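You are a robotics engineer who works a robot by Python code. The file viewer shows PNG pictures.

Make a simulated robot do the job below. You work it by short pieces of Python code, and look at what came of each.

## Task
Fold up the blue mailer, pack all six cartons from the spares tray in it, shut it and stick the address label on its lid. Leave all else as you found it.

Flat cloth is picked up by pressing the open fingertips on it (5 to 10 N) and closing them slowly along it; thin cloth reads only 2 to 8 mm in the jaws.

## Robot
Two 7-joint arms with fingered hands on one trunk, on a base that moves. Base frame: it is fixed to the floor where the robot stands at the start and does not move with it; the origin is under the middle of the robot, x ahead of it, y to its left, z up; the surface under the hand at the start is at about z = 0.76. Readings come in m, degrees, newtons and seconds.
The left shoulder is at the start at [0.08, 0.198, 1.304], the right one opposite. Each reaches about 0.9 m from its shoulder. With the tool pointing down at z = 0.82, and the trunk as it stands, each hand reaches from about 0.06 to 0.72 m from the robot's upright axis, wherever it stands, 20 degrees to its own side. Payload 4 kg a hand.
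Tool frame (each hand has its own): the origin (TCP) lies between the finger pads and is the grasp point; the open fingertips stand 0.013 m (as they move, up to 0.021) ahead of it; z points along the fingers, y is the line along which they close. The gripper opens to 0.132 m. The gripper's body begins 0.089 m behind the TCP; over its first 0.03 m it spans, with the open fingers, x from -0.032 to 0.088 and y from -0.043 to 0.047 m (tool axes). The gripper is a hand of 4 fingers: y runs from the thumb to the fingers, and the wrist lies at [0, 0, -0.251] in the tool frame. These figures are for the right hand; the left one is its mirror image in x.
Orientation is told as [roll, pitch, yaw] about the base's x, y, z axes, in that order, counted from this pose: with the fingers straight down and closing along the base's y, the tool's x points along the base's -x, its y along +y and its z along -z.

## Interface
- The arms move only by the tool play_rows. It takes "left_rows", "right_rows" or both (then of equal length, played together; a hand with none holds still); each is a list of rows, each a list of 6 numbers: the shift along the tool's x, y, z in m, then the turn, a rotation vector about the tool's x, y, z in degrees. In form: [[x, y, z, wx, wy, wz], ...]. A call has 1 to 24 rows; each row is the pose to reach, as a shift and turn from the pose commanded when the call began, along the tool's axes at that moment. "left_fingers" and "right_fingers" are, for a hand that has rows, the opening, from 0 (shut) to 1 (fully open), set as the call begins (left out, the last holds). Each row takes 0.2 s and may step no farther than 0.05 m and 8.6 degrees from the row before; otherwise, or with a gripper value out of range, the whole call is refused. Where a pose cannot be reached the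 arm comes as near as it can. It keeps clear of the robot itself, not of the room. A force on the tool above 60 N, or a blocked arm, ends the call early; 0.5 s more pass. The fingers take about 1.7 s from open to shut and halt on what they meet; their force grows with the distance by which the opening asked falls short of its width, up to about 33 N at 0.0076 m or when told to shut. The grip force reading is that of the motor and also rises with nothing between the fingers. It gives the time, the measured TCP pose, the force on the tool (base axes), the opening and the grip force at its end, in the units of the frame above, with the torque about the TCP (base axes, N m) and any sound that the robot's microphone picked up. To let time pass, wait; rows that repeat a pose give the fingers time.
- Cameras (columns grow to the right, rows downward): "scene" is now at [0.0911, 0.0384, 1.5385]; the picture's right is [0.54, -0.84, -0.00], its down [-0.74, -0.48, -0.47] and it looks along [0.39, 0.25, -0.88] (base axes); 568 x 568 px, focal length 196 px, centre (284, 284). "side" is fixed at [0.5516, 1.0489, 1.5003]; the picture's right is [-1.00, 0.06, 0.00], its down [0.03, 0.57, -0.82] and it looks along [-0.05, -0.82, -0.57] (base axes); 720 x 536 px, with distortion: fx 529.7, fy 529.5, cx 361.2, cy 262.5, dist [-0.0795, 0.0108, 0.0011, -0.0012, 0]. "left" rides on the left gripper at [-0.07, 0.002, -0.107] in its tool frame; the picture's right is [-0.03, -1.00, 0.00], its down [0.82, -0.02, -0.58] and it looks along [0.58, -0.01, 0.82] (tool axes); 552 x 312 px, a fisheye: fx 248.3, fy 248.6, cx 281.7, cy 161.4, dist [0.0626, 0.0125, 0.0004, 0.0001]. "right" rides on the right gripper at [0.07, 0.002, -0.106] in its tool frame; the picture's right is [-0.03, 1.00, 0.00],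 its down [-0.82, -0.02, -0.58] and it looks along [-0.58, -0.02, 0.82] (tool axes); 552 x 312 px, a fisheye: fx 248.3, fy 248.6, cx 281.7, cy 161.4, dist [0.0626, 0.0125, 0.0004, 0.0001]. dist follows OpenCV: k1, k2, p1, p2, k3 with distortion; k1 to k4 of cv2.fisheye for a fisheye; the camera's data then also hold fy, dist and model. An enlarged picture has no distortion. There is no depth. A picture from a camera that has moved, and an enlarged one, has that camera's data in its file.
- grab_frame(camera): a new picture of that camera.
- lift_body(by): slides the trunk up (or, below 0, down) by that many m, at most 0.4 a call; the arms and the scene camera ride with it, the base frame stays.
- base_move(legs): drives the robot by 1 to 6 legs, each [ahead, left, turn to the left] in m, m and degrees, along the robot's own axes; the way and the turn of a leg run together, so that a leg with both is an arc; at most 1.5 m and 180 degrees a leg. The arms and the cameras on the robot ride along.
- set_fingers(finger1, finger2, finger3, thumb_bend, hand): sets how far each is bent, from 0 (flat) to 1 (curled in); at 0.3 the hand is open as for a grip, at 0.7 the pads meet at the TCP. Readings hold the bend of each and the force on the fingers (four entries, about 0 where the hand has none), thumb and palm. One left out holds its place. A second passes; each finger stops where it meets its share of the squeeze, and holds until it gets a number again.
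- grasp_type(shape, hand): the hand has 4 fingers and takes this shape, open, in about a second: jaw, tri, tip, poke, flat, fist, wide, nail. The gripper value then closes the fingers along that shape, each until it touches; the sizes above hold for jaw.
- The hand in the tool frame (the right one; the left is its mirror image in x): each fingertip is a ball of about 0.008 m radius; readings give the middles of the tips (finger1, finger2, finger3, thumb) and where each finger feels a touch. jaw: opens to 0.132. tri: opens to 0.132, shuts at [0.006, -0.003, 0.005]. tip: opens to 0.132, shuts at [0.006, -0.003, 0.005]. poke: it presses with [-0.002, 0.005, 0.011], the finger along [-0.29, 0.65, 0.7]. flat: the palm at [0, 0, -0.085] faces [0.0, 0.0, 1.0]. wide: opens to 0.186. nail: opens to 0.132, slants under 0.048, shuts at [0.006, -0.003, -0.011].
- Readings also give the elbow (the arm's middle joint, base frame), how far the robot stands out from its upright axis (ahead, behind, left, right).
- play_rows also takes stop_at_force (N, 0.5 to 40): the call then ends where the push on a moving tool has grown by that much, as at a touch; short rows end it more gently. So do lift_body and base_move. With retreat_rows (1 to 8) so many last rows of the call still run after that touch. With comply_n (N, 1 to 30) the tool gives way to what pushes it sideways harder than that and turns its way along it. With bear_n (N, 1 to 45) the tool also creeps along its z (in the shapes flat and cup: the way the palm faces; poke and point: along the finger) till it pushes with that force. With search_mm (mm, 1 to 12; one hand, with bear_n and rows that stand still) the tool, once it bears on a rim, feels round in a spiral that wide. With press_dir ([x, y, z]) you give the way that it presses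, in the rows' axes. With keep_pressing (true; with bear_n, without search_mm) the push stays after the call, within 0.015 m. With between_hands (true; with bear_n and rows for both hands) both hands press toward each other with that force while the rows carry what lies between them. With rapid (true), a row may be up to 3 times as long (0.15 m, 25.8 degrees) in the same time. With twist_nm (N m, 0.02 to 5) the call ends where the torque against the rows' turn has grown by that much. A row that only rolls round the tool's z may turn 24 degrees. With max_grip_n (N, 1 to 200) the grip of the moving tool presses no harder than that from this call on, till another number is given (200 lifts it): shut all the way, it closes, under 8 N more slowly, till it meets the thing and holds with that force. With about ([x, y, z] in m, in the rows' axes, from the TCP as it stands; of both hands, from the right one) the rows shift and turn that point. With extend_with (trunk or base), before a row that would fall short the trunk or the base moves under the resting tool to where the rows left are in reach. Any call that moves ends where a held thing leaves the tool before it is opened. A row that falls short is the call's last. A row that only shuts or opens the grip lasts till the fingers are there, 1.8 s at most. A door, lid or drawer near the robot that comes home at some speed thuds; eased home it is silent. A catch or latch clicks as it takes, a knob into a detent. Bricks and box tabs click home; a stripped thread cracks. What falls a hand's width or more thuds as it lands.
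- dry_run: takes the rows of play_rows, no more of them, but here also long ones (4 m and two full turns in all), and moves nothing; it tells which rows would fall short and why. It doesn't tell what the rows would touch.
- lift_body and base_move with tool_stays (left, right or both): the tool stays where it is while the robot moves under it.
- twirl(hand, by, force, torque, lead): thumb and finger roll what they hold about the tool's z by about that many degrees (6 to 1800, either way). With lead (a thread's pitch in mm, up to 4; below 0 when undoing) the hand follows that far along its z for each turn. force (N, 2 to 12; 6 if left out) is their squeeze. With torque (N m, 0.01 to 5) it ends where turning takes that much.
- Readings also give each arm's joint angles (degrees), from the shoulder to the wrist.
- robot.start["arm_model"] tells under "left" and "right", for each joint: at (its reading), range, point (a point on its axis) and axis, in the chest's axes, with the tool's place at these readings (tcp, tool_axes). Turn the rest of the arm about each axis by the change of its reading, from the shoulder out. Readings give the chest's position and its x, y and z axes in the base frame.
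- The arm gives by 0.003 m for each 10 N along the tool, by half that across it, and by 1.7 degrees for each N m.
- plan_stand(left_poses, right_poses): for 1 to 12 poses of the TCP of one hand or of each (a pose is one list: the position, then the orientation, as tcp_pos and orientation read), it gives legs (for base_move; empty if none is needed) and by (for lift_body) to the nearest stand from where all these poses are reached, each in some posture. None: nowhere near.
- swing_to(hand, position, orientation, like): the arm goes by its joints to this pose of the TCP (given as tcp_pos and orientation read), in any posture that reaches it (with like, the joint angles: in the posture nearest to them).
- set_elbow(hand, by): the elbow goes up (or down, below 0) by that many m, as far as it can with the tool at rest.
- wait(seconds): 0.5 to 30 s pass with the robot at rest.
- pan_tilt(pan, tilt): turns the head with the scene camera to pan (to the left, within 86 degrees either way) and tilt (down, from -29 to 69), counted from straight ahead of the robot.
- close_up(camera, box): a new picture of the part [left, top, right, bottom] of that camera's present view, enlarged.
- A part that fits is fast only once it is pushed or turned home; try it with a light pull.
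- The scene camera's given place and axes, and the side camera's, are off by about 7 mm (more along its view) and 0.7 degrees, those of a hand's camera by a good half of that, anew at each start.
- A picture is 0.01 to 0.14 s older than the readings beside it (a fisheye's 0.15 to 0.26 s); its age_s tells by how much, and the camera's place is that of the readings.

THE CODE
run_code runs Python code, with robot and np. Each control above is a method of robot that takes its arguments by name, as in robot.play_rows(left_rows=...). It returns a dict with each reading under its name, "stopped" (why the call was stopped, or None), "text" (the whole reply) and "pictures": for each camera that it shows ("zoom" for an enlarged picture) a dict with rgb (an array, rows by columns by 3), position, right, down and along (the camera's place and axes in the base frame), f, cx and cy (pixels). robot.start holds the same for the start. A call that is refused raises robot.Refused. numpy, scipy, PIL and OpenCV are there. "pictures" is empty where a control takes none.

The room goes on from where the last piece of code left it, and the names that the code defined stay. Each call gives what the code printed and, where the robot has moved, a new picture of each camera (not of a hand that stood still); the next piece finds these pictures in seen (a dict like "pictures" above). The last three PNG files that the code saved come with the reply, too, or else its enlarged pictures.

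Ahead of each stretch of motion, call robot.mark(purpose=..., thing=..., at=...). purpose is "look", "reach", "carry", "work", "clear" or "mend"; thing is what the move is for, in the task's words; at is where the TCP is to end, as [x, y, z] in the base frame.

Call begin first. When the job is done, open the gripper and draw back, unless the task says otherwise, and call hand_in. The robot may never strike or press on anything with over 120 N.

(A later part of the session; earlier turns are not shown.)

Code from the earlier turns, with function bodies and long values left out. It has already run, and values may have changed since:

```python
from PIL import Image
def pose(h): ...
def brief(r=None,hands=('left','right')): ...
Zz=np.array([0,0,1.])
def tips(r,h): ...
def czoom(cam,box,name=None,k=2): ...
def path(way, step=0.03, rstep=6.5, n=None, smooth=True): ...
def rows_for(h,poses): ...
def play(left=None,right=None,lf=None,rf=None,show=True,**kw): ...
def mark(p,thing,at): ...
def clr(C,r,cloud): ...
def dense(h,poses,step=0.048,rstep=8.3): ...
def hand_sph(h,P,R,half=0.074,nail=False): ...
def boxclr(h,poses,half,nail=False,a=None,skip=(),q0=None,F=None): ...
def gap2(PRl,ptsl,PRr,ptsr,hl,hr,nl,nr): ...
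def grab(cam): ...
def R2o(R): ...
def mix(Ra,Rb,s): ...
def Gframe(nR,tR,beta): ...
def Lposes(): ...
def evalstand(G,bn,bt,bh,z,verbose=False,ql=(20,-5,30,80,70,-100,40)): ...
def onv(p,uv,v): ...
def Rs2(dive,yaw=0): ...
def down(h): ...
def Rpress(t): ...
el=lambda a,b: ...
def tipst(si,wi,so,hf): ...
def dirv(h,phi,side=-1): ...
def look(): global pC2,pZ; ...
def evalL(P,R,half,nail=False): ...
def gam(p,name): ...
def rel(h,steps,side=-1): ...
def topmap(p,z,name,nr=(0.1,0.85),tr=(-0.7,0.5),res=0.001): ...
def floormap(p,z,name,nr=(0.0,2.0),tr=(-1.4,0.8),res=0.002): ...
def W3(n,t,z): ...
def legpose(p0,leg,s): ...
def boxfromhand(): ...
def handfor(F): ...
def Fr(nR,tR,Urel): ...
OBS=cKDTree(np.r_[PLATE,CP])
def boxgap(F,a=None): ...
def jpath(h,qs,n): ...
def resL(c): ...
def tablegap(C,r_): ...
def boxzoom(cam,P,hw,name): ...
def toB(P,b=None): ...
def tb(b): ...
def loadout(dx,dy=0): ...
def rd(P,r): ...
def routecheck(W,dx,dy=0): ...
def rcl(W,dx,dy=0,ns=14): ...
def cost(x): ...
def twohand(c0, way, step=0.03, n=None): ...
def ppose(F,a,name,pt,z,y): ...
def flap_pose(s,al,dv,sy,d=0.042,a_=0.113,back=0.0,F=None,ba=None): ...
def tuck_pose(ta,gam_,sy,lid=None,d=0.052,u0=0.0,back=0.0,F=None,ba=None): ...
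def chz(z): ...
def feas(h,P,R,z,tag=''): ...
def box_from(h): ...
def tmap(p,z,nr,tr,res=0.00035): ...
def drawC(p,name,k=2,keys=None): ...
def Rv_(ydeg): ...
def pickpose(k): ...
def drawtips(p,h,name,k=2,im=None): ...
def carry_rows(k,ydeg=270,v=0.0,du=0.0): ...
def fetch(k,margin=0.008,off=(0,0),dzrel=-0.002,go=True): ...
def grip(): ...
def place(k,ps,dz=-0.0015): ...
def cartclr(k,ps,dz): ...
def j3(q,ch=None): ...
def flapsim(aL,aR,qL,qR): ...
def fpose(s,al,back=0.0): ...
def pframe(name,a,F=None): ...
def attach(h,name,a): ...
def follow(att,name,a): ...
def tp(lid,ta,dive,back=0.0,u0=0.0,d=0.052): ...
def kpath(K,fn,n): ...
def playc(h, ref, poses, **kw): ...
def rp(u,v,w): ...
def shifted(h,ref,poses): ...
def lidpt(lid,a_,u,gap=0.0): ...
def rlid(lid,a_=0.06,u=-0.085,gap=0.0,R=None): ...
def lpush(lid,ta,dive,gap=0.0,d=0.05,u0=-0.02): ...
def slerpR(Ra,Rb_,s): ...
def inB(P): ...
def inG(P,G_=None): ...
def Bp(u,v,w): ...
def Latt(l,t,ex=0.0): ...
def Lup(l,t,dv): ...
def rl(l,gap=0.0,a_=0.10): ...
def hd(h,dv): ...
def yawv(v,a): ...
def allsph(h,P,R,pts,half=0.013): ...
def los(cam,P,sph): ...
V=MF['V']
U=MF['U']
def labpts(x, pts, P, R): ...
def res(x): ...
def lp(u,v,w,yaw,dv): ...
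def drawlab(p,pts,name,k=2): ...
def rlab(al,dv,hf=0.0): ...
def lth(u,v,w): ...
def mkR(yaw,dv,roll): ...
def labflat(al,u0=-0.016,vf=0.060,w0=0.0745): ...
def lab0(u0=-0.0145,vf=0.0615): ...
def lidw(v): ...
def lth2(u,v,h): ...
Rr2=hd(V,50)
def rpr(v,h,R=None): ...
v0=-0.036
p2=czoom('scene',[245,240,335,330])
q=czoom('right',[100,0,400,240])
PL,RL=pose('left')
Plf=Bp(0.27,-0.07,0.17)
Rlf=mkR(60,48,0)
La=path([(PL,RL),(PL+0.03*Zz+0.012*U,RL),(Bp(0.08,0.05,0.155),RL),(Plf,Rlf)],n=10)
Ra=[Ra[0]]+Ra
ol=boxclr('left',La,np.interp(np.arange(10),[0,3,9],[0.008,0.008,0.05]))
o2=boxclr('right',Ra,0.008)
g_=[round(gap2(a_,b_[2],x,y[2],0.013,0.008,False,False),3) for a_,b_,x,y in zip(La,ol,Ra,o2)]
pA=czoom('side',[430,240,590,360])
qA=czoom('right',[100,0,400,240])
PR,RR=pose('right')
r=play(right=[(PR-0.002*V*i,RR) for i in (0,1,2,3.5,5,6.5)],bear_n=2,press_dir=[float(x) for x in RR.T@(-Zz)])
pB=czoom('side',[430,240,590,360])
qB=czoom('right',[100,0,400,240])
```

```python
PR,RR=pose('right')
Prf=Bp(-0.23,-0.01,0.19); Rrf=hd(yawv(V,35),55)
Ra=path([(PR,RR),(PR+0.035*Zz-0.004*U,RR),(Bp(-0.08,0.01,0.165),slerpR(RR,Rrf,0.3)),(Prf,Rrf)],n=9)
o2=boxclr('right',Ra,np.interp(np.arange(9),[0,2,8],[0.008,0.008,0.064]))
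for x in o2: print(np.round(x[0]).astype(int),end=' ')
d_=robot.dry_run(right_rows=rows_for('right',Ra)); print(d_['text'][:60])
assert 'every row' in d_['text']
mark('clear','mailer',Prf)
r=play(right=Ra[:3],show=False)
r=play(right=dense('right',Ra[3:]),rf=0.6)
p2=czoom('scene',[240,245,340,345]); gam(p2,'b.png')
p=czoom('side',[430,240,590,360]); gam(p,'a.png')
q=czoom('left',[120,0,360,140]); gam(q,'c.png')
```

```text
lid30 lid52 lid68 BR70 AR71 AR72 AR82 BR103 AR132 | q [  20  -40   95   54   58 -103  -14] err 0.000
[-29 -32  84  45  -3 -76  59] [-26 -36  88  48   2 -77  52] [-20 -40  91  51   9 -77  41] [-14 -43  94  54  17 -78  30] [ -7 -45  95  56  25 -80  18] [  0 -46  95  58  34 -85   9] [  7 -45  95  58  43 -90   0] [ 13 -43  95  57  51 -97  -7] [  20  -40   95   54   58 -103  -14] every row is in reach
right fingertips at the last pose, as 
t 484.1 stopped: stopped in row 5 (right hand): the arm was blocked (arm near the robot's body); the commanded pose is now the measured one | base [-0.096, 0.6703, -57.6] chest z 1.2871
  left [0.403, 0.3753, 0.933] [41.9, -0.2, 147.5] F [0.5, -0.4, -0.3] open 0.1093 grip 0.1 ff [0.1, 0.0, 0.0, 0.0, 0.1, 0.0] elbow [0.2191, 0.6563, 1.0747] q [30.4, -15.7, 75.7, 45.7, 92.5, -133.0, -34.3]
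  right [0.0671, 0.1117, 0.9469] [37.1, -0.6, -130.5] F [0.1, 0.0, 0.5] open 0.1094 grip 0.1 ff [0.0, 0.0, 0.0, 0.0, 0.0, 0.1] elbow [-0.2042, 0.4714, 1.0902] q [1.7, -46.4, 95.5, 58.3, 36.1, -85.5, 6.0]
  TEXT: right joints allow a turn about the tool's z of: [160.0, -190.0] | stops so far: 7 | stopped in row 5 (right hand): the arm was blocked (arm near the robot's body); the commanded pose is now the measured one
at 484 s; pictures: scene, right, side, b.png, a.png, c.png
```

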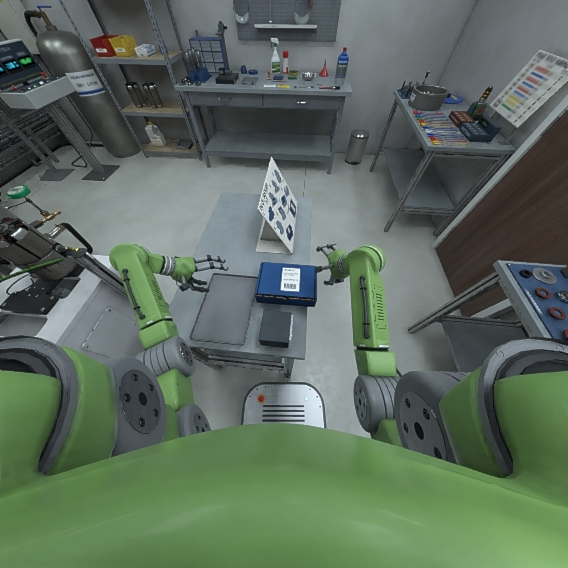

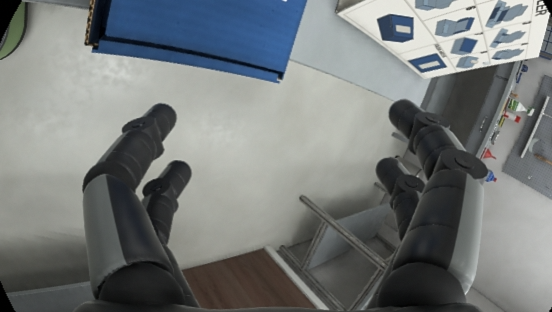

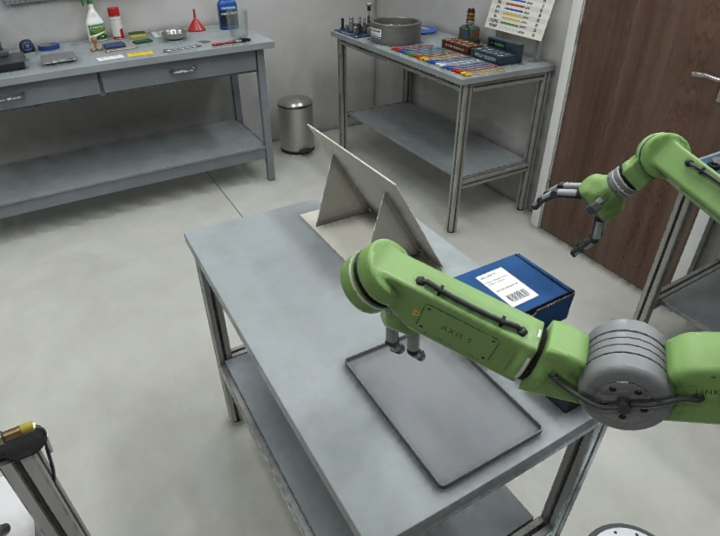

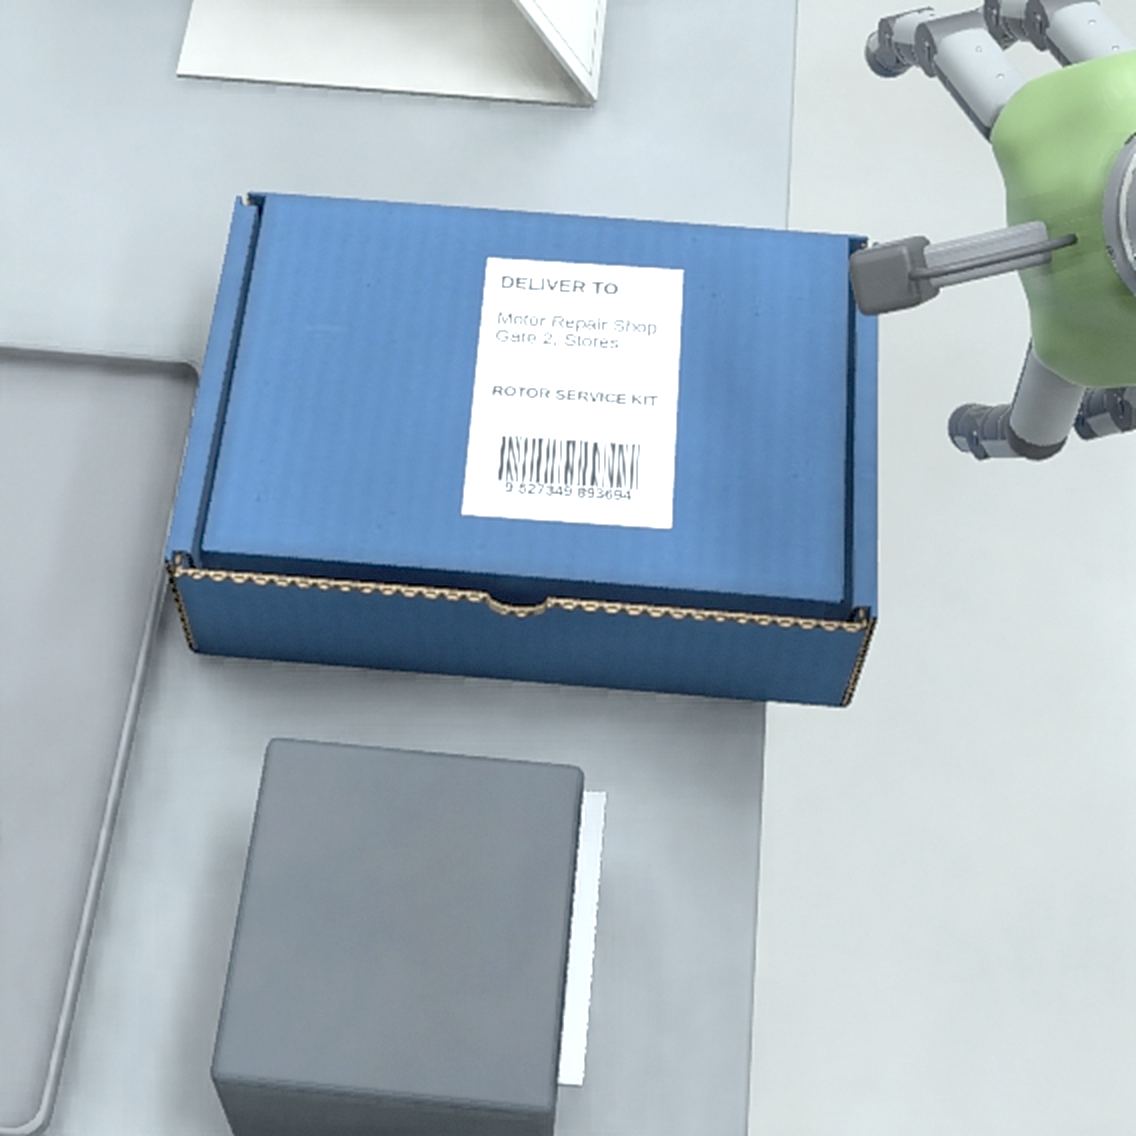

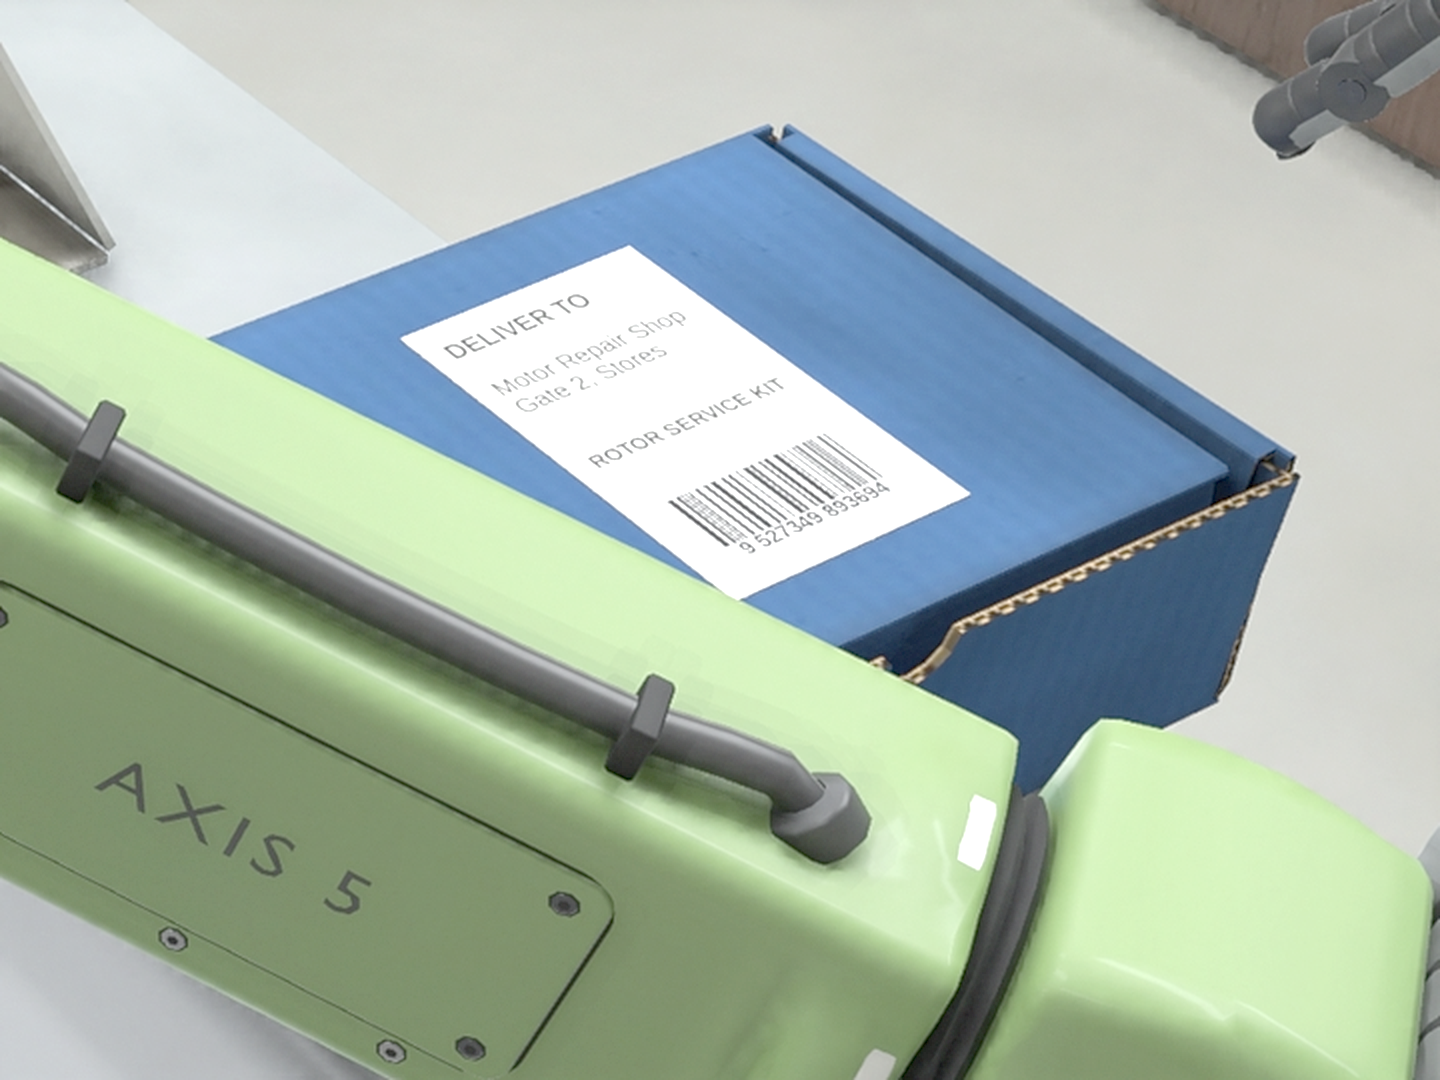

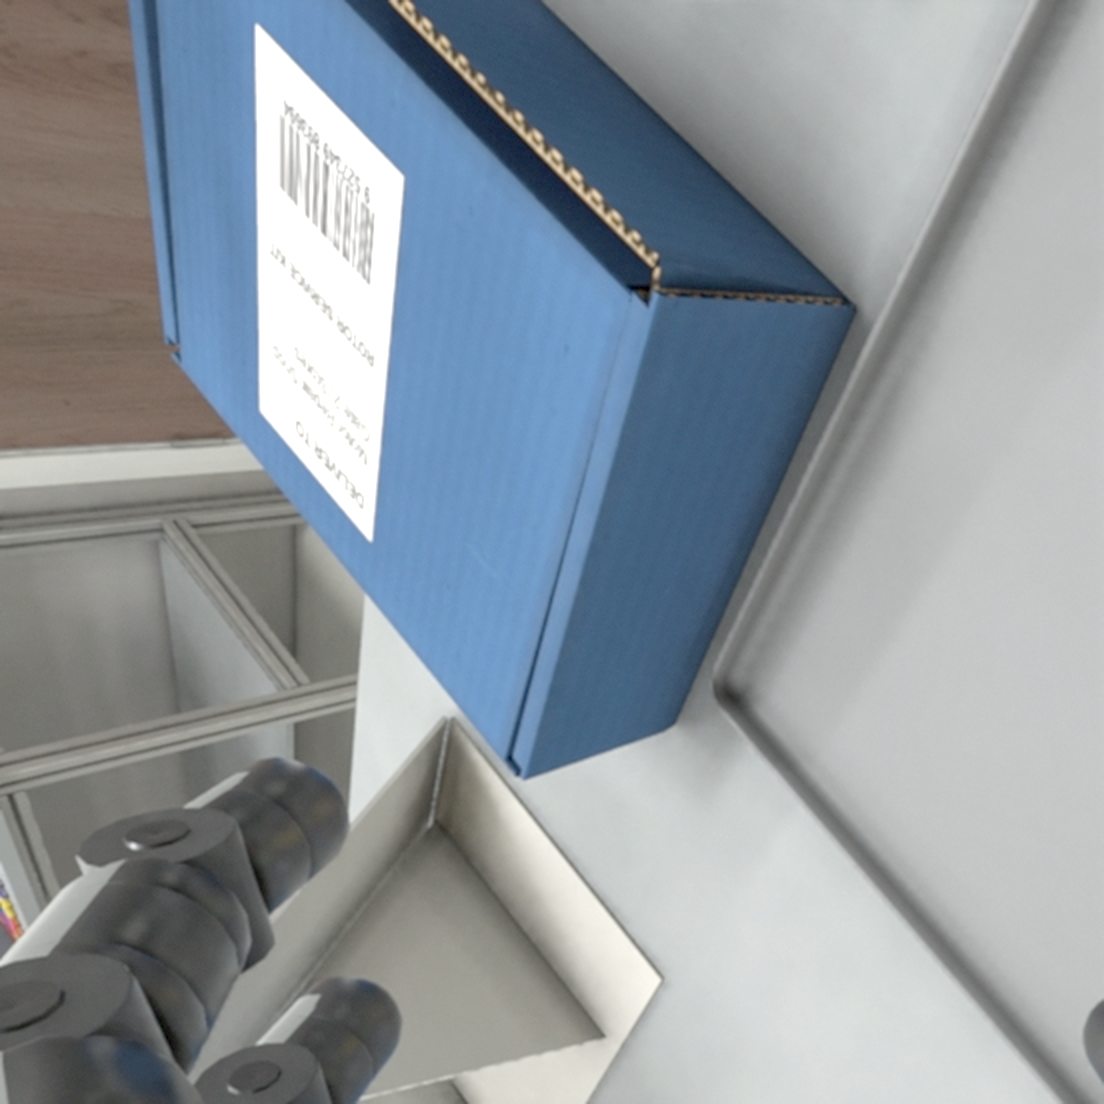

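```python
PR,RR=pose('right')
Prf=PR+0.07*V-0.045*U
Ra=path([(PR,RR),(Prf,RR)],n=3)
o2=boxclr('right',Ra,0.064); print([round(clr(*hand_sph('right',*x,0.064),OBS.data),3) for x in Ra])
mark('mend','mailer',Prf)
r=play(right=Ra)
s0=robot.start['pictures']['side']['rgb']; s1=grab('side')['rgb']
Image.fromarray(np.vstack([s0[100:536,160:720],s1[100:536,160:720]])).resize((840,1308),Image.LANCZOS).save('a.png')
p2=czoom('scene',[170,170,360,370]); gam(p2,'b.png')
q=czoom('right',[320,0,552,110]); gam(q,'c.png')
```

```text
BR69 BR78 BR88 | q [  9 -23  89  41  41 -86  -1] err 0.000
[np.float64(0.238), np.float64(0.237), np.float64(0.239)]
t 485.2 stopped: None | base [-0.096, 0.6703, -57.6] chest z 1.287
  left [0.4021, 0.3738, 0.9314] [41.9, -0.1, 147.5] F [-0.5, -0.6, -0.2] open 0.1093 grip 0.0 ff [0.0, 0.1, 0.1, 0.0, 0.1, 0.0] elbow [0.2191, 0.6563, 1.0747] q [30.5, -15.9, 75.8, 45.9, 92.6, -133.0, -34.3]
  right [0.0599, 0.0289, 0.9453] [37.0, -0.3, -130.6] F [-0.1, -0.3, 0.5] open 0.1095 grip 0.1 ff [0.0, 0.1, 0.0, 0.0, 0.0, 0.1] elbow [-0.1751, 0.4081, 1.094] q [8.7, -23.9, 88.5, 42.0, 40.8, -86.4, -0.7]
  TEXT: right joints allow a turn about the tool's z of: [170.0, -180.0] | stops so far: 7
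at 485 s; pictures: scene, right, side, a.png, b.png, c.png
```

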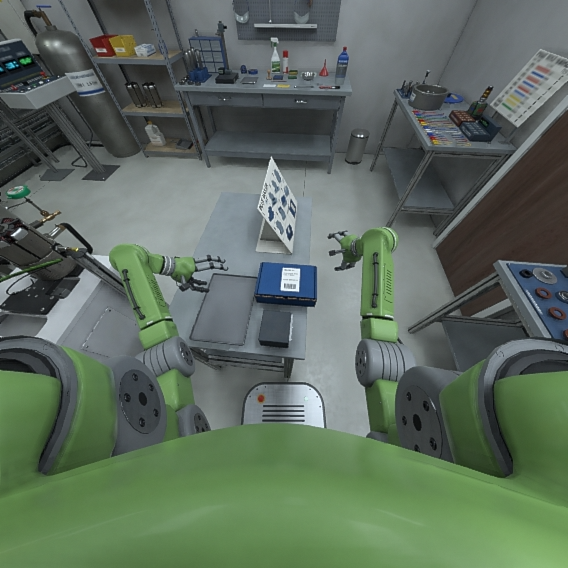

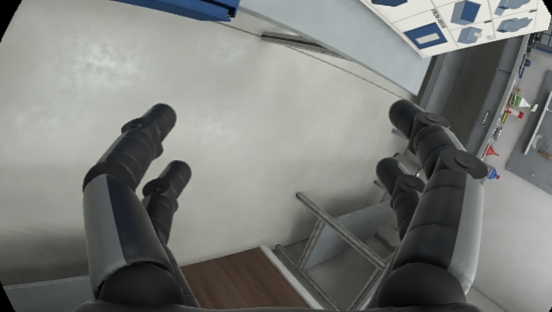

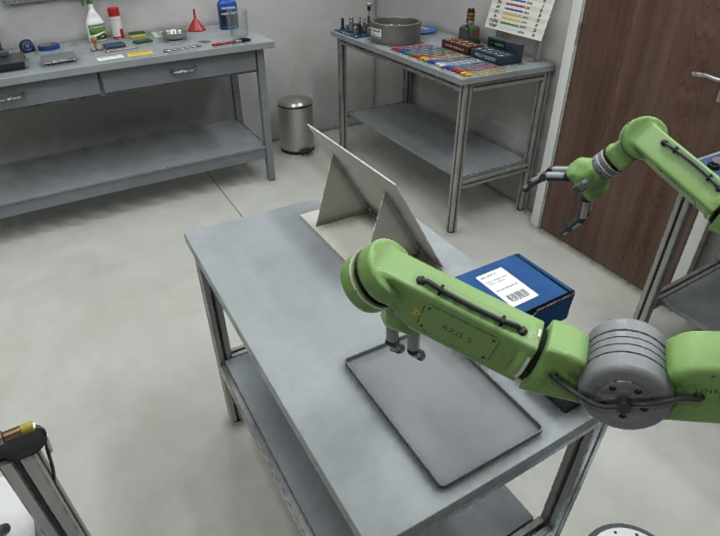

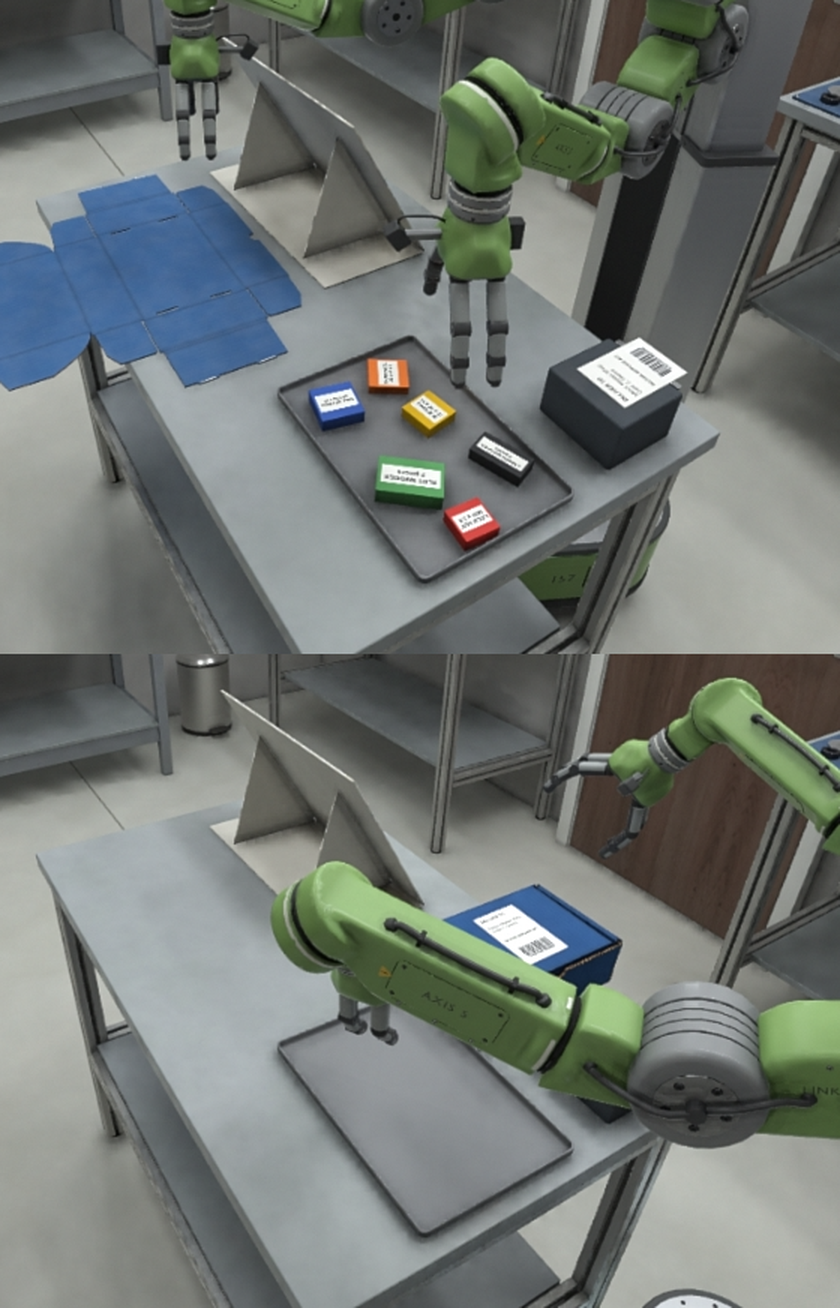

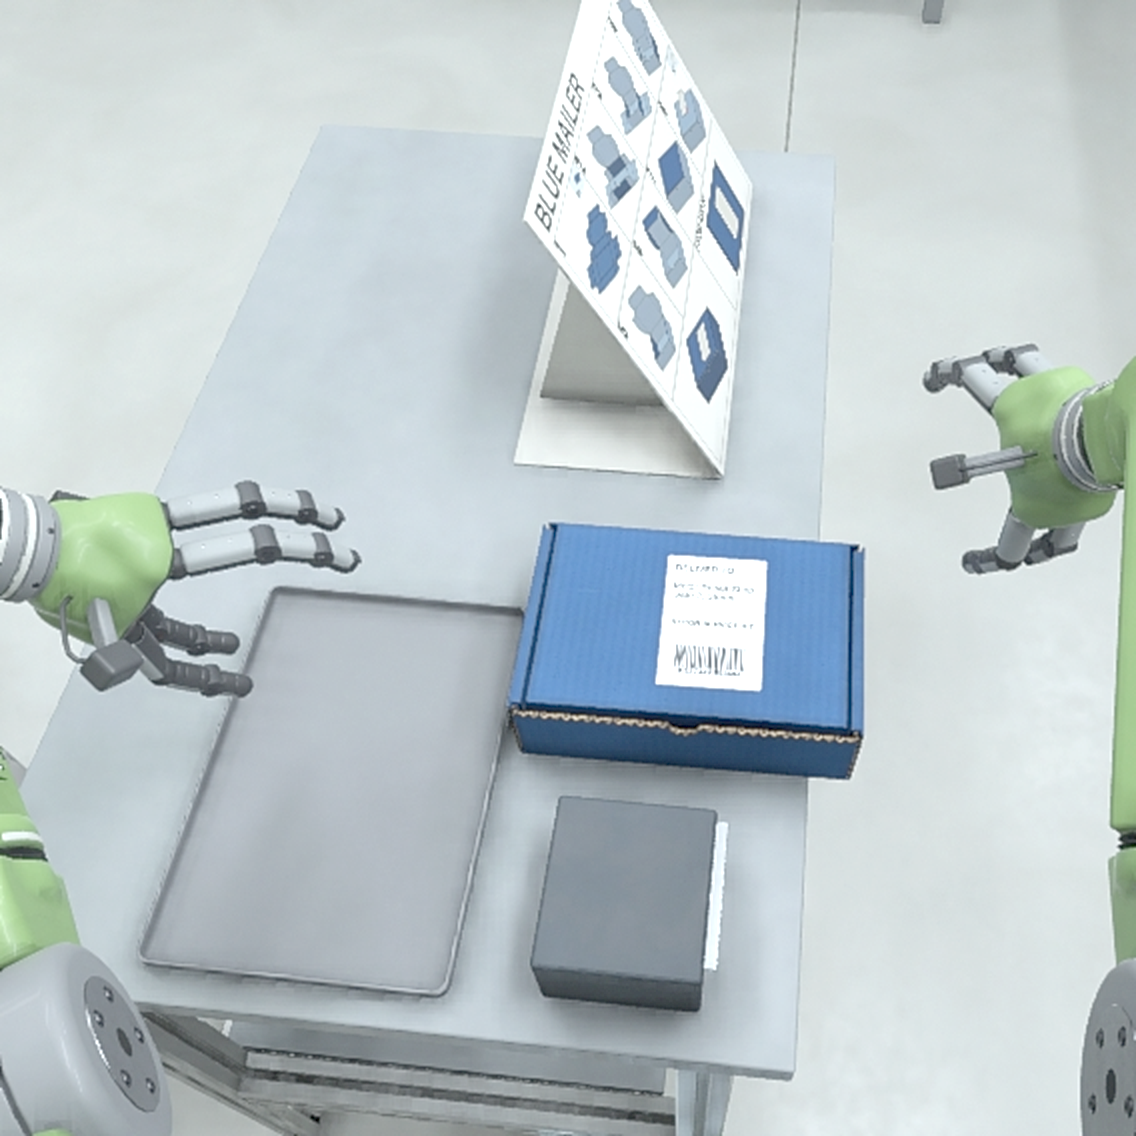

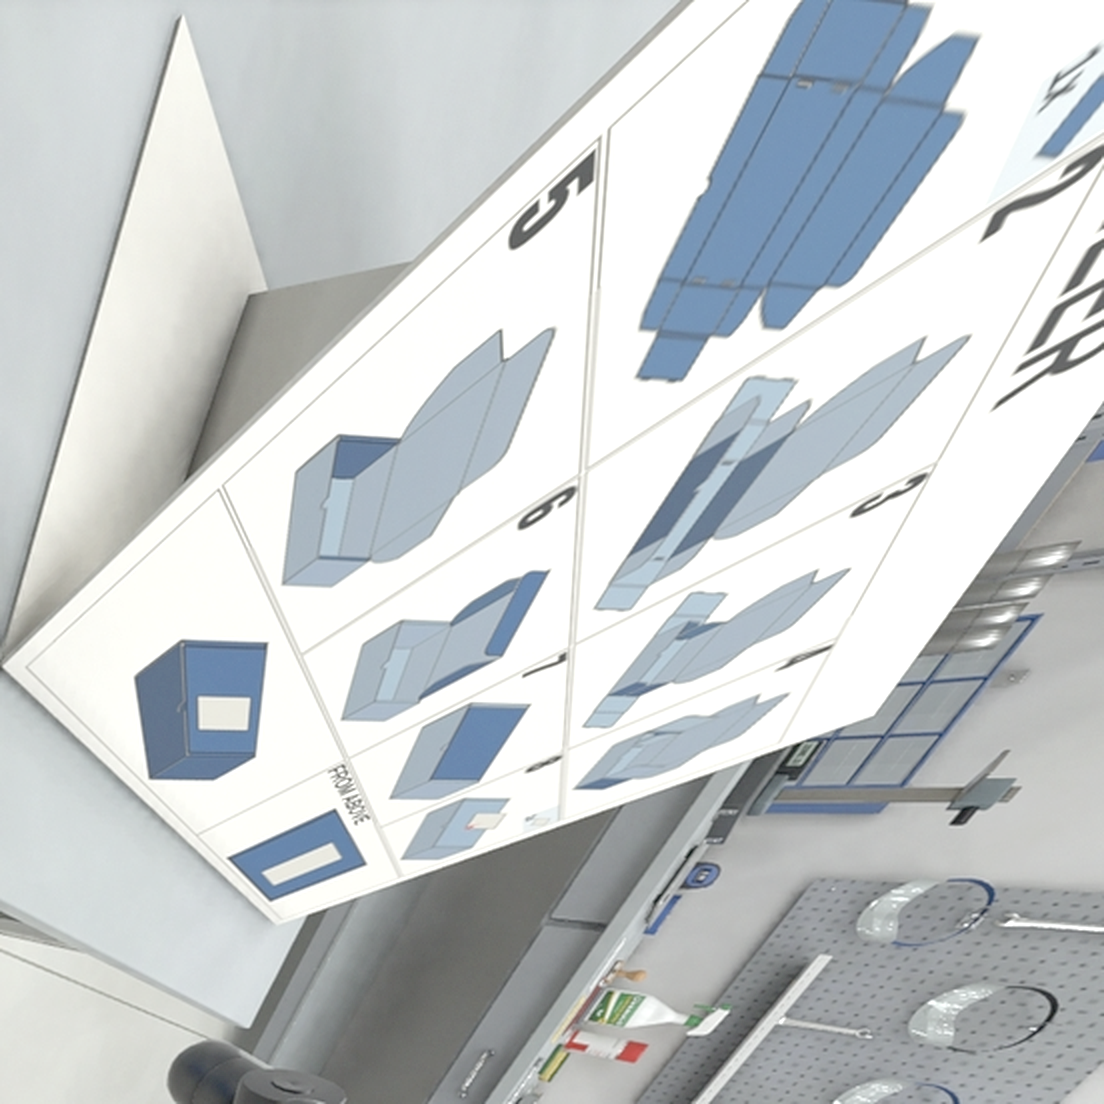

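Request:
hand_in()

```text
Handed in.
```

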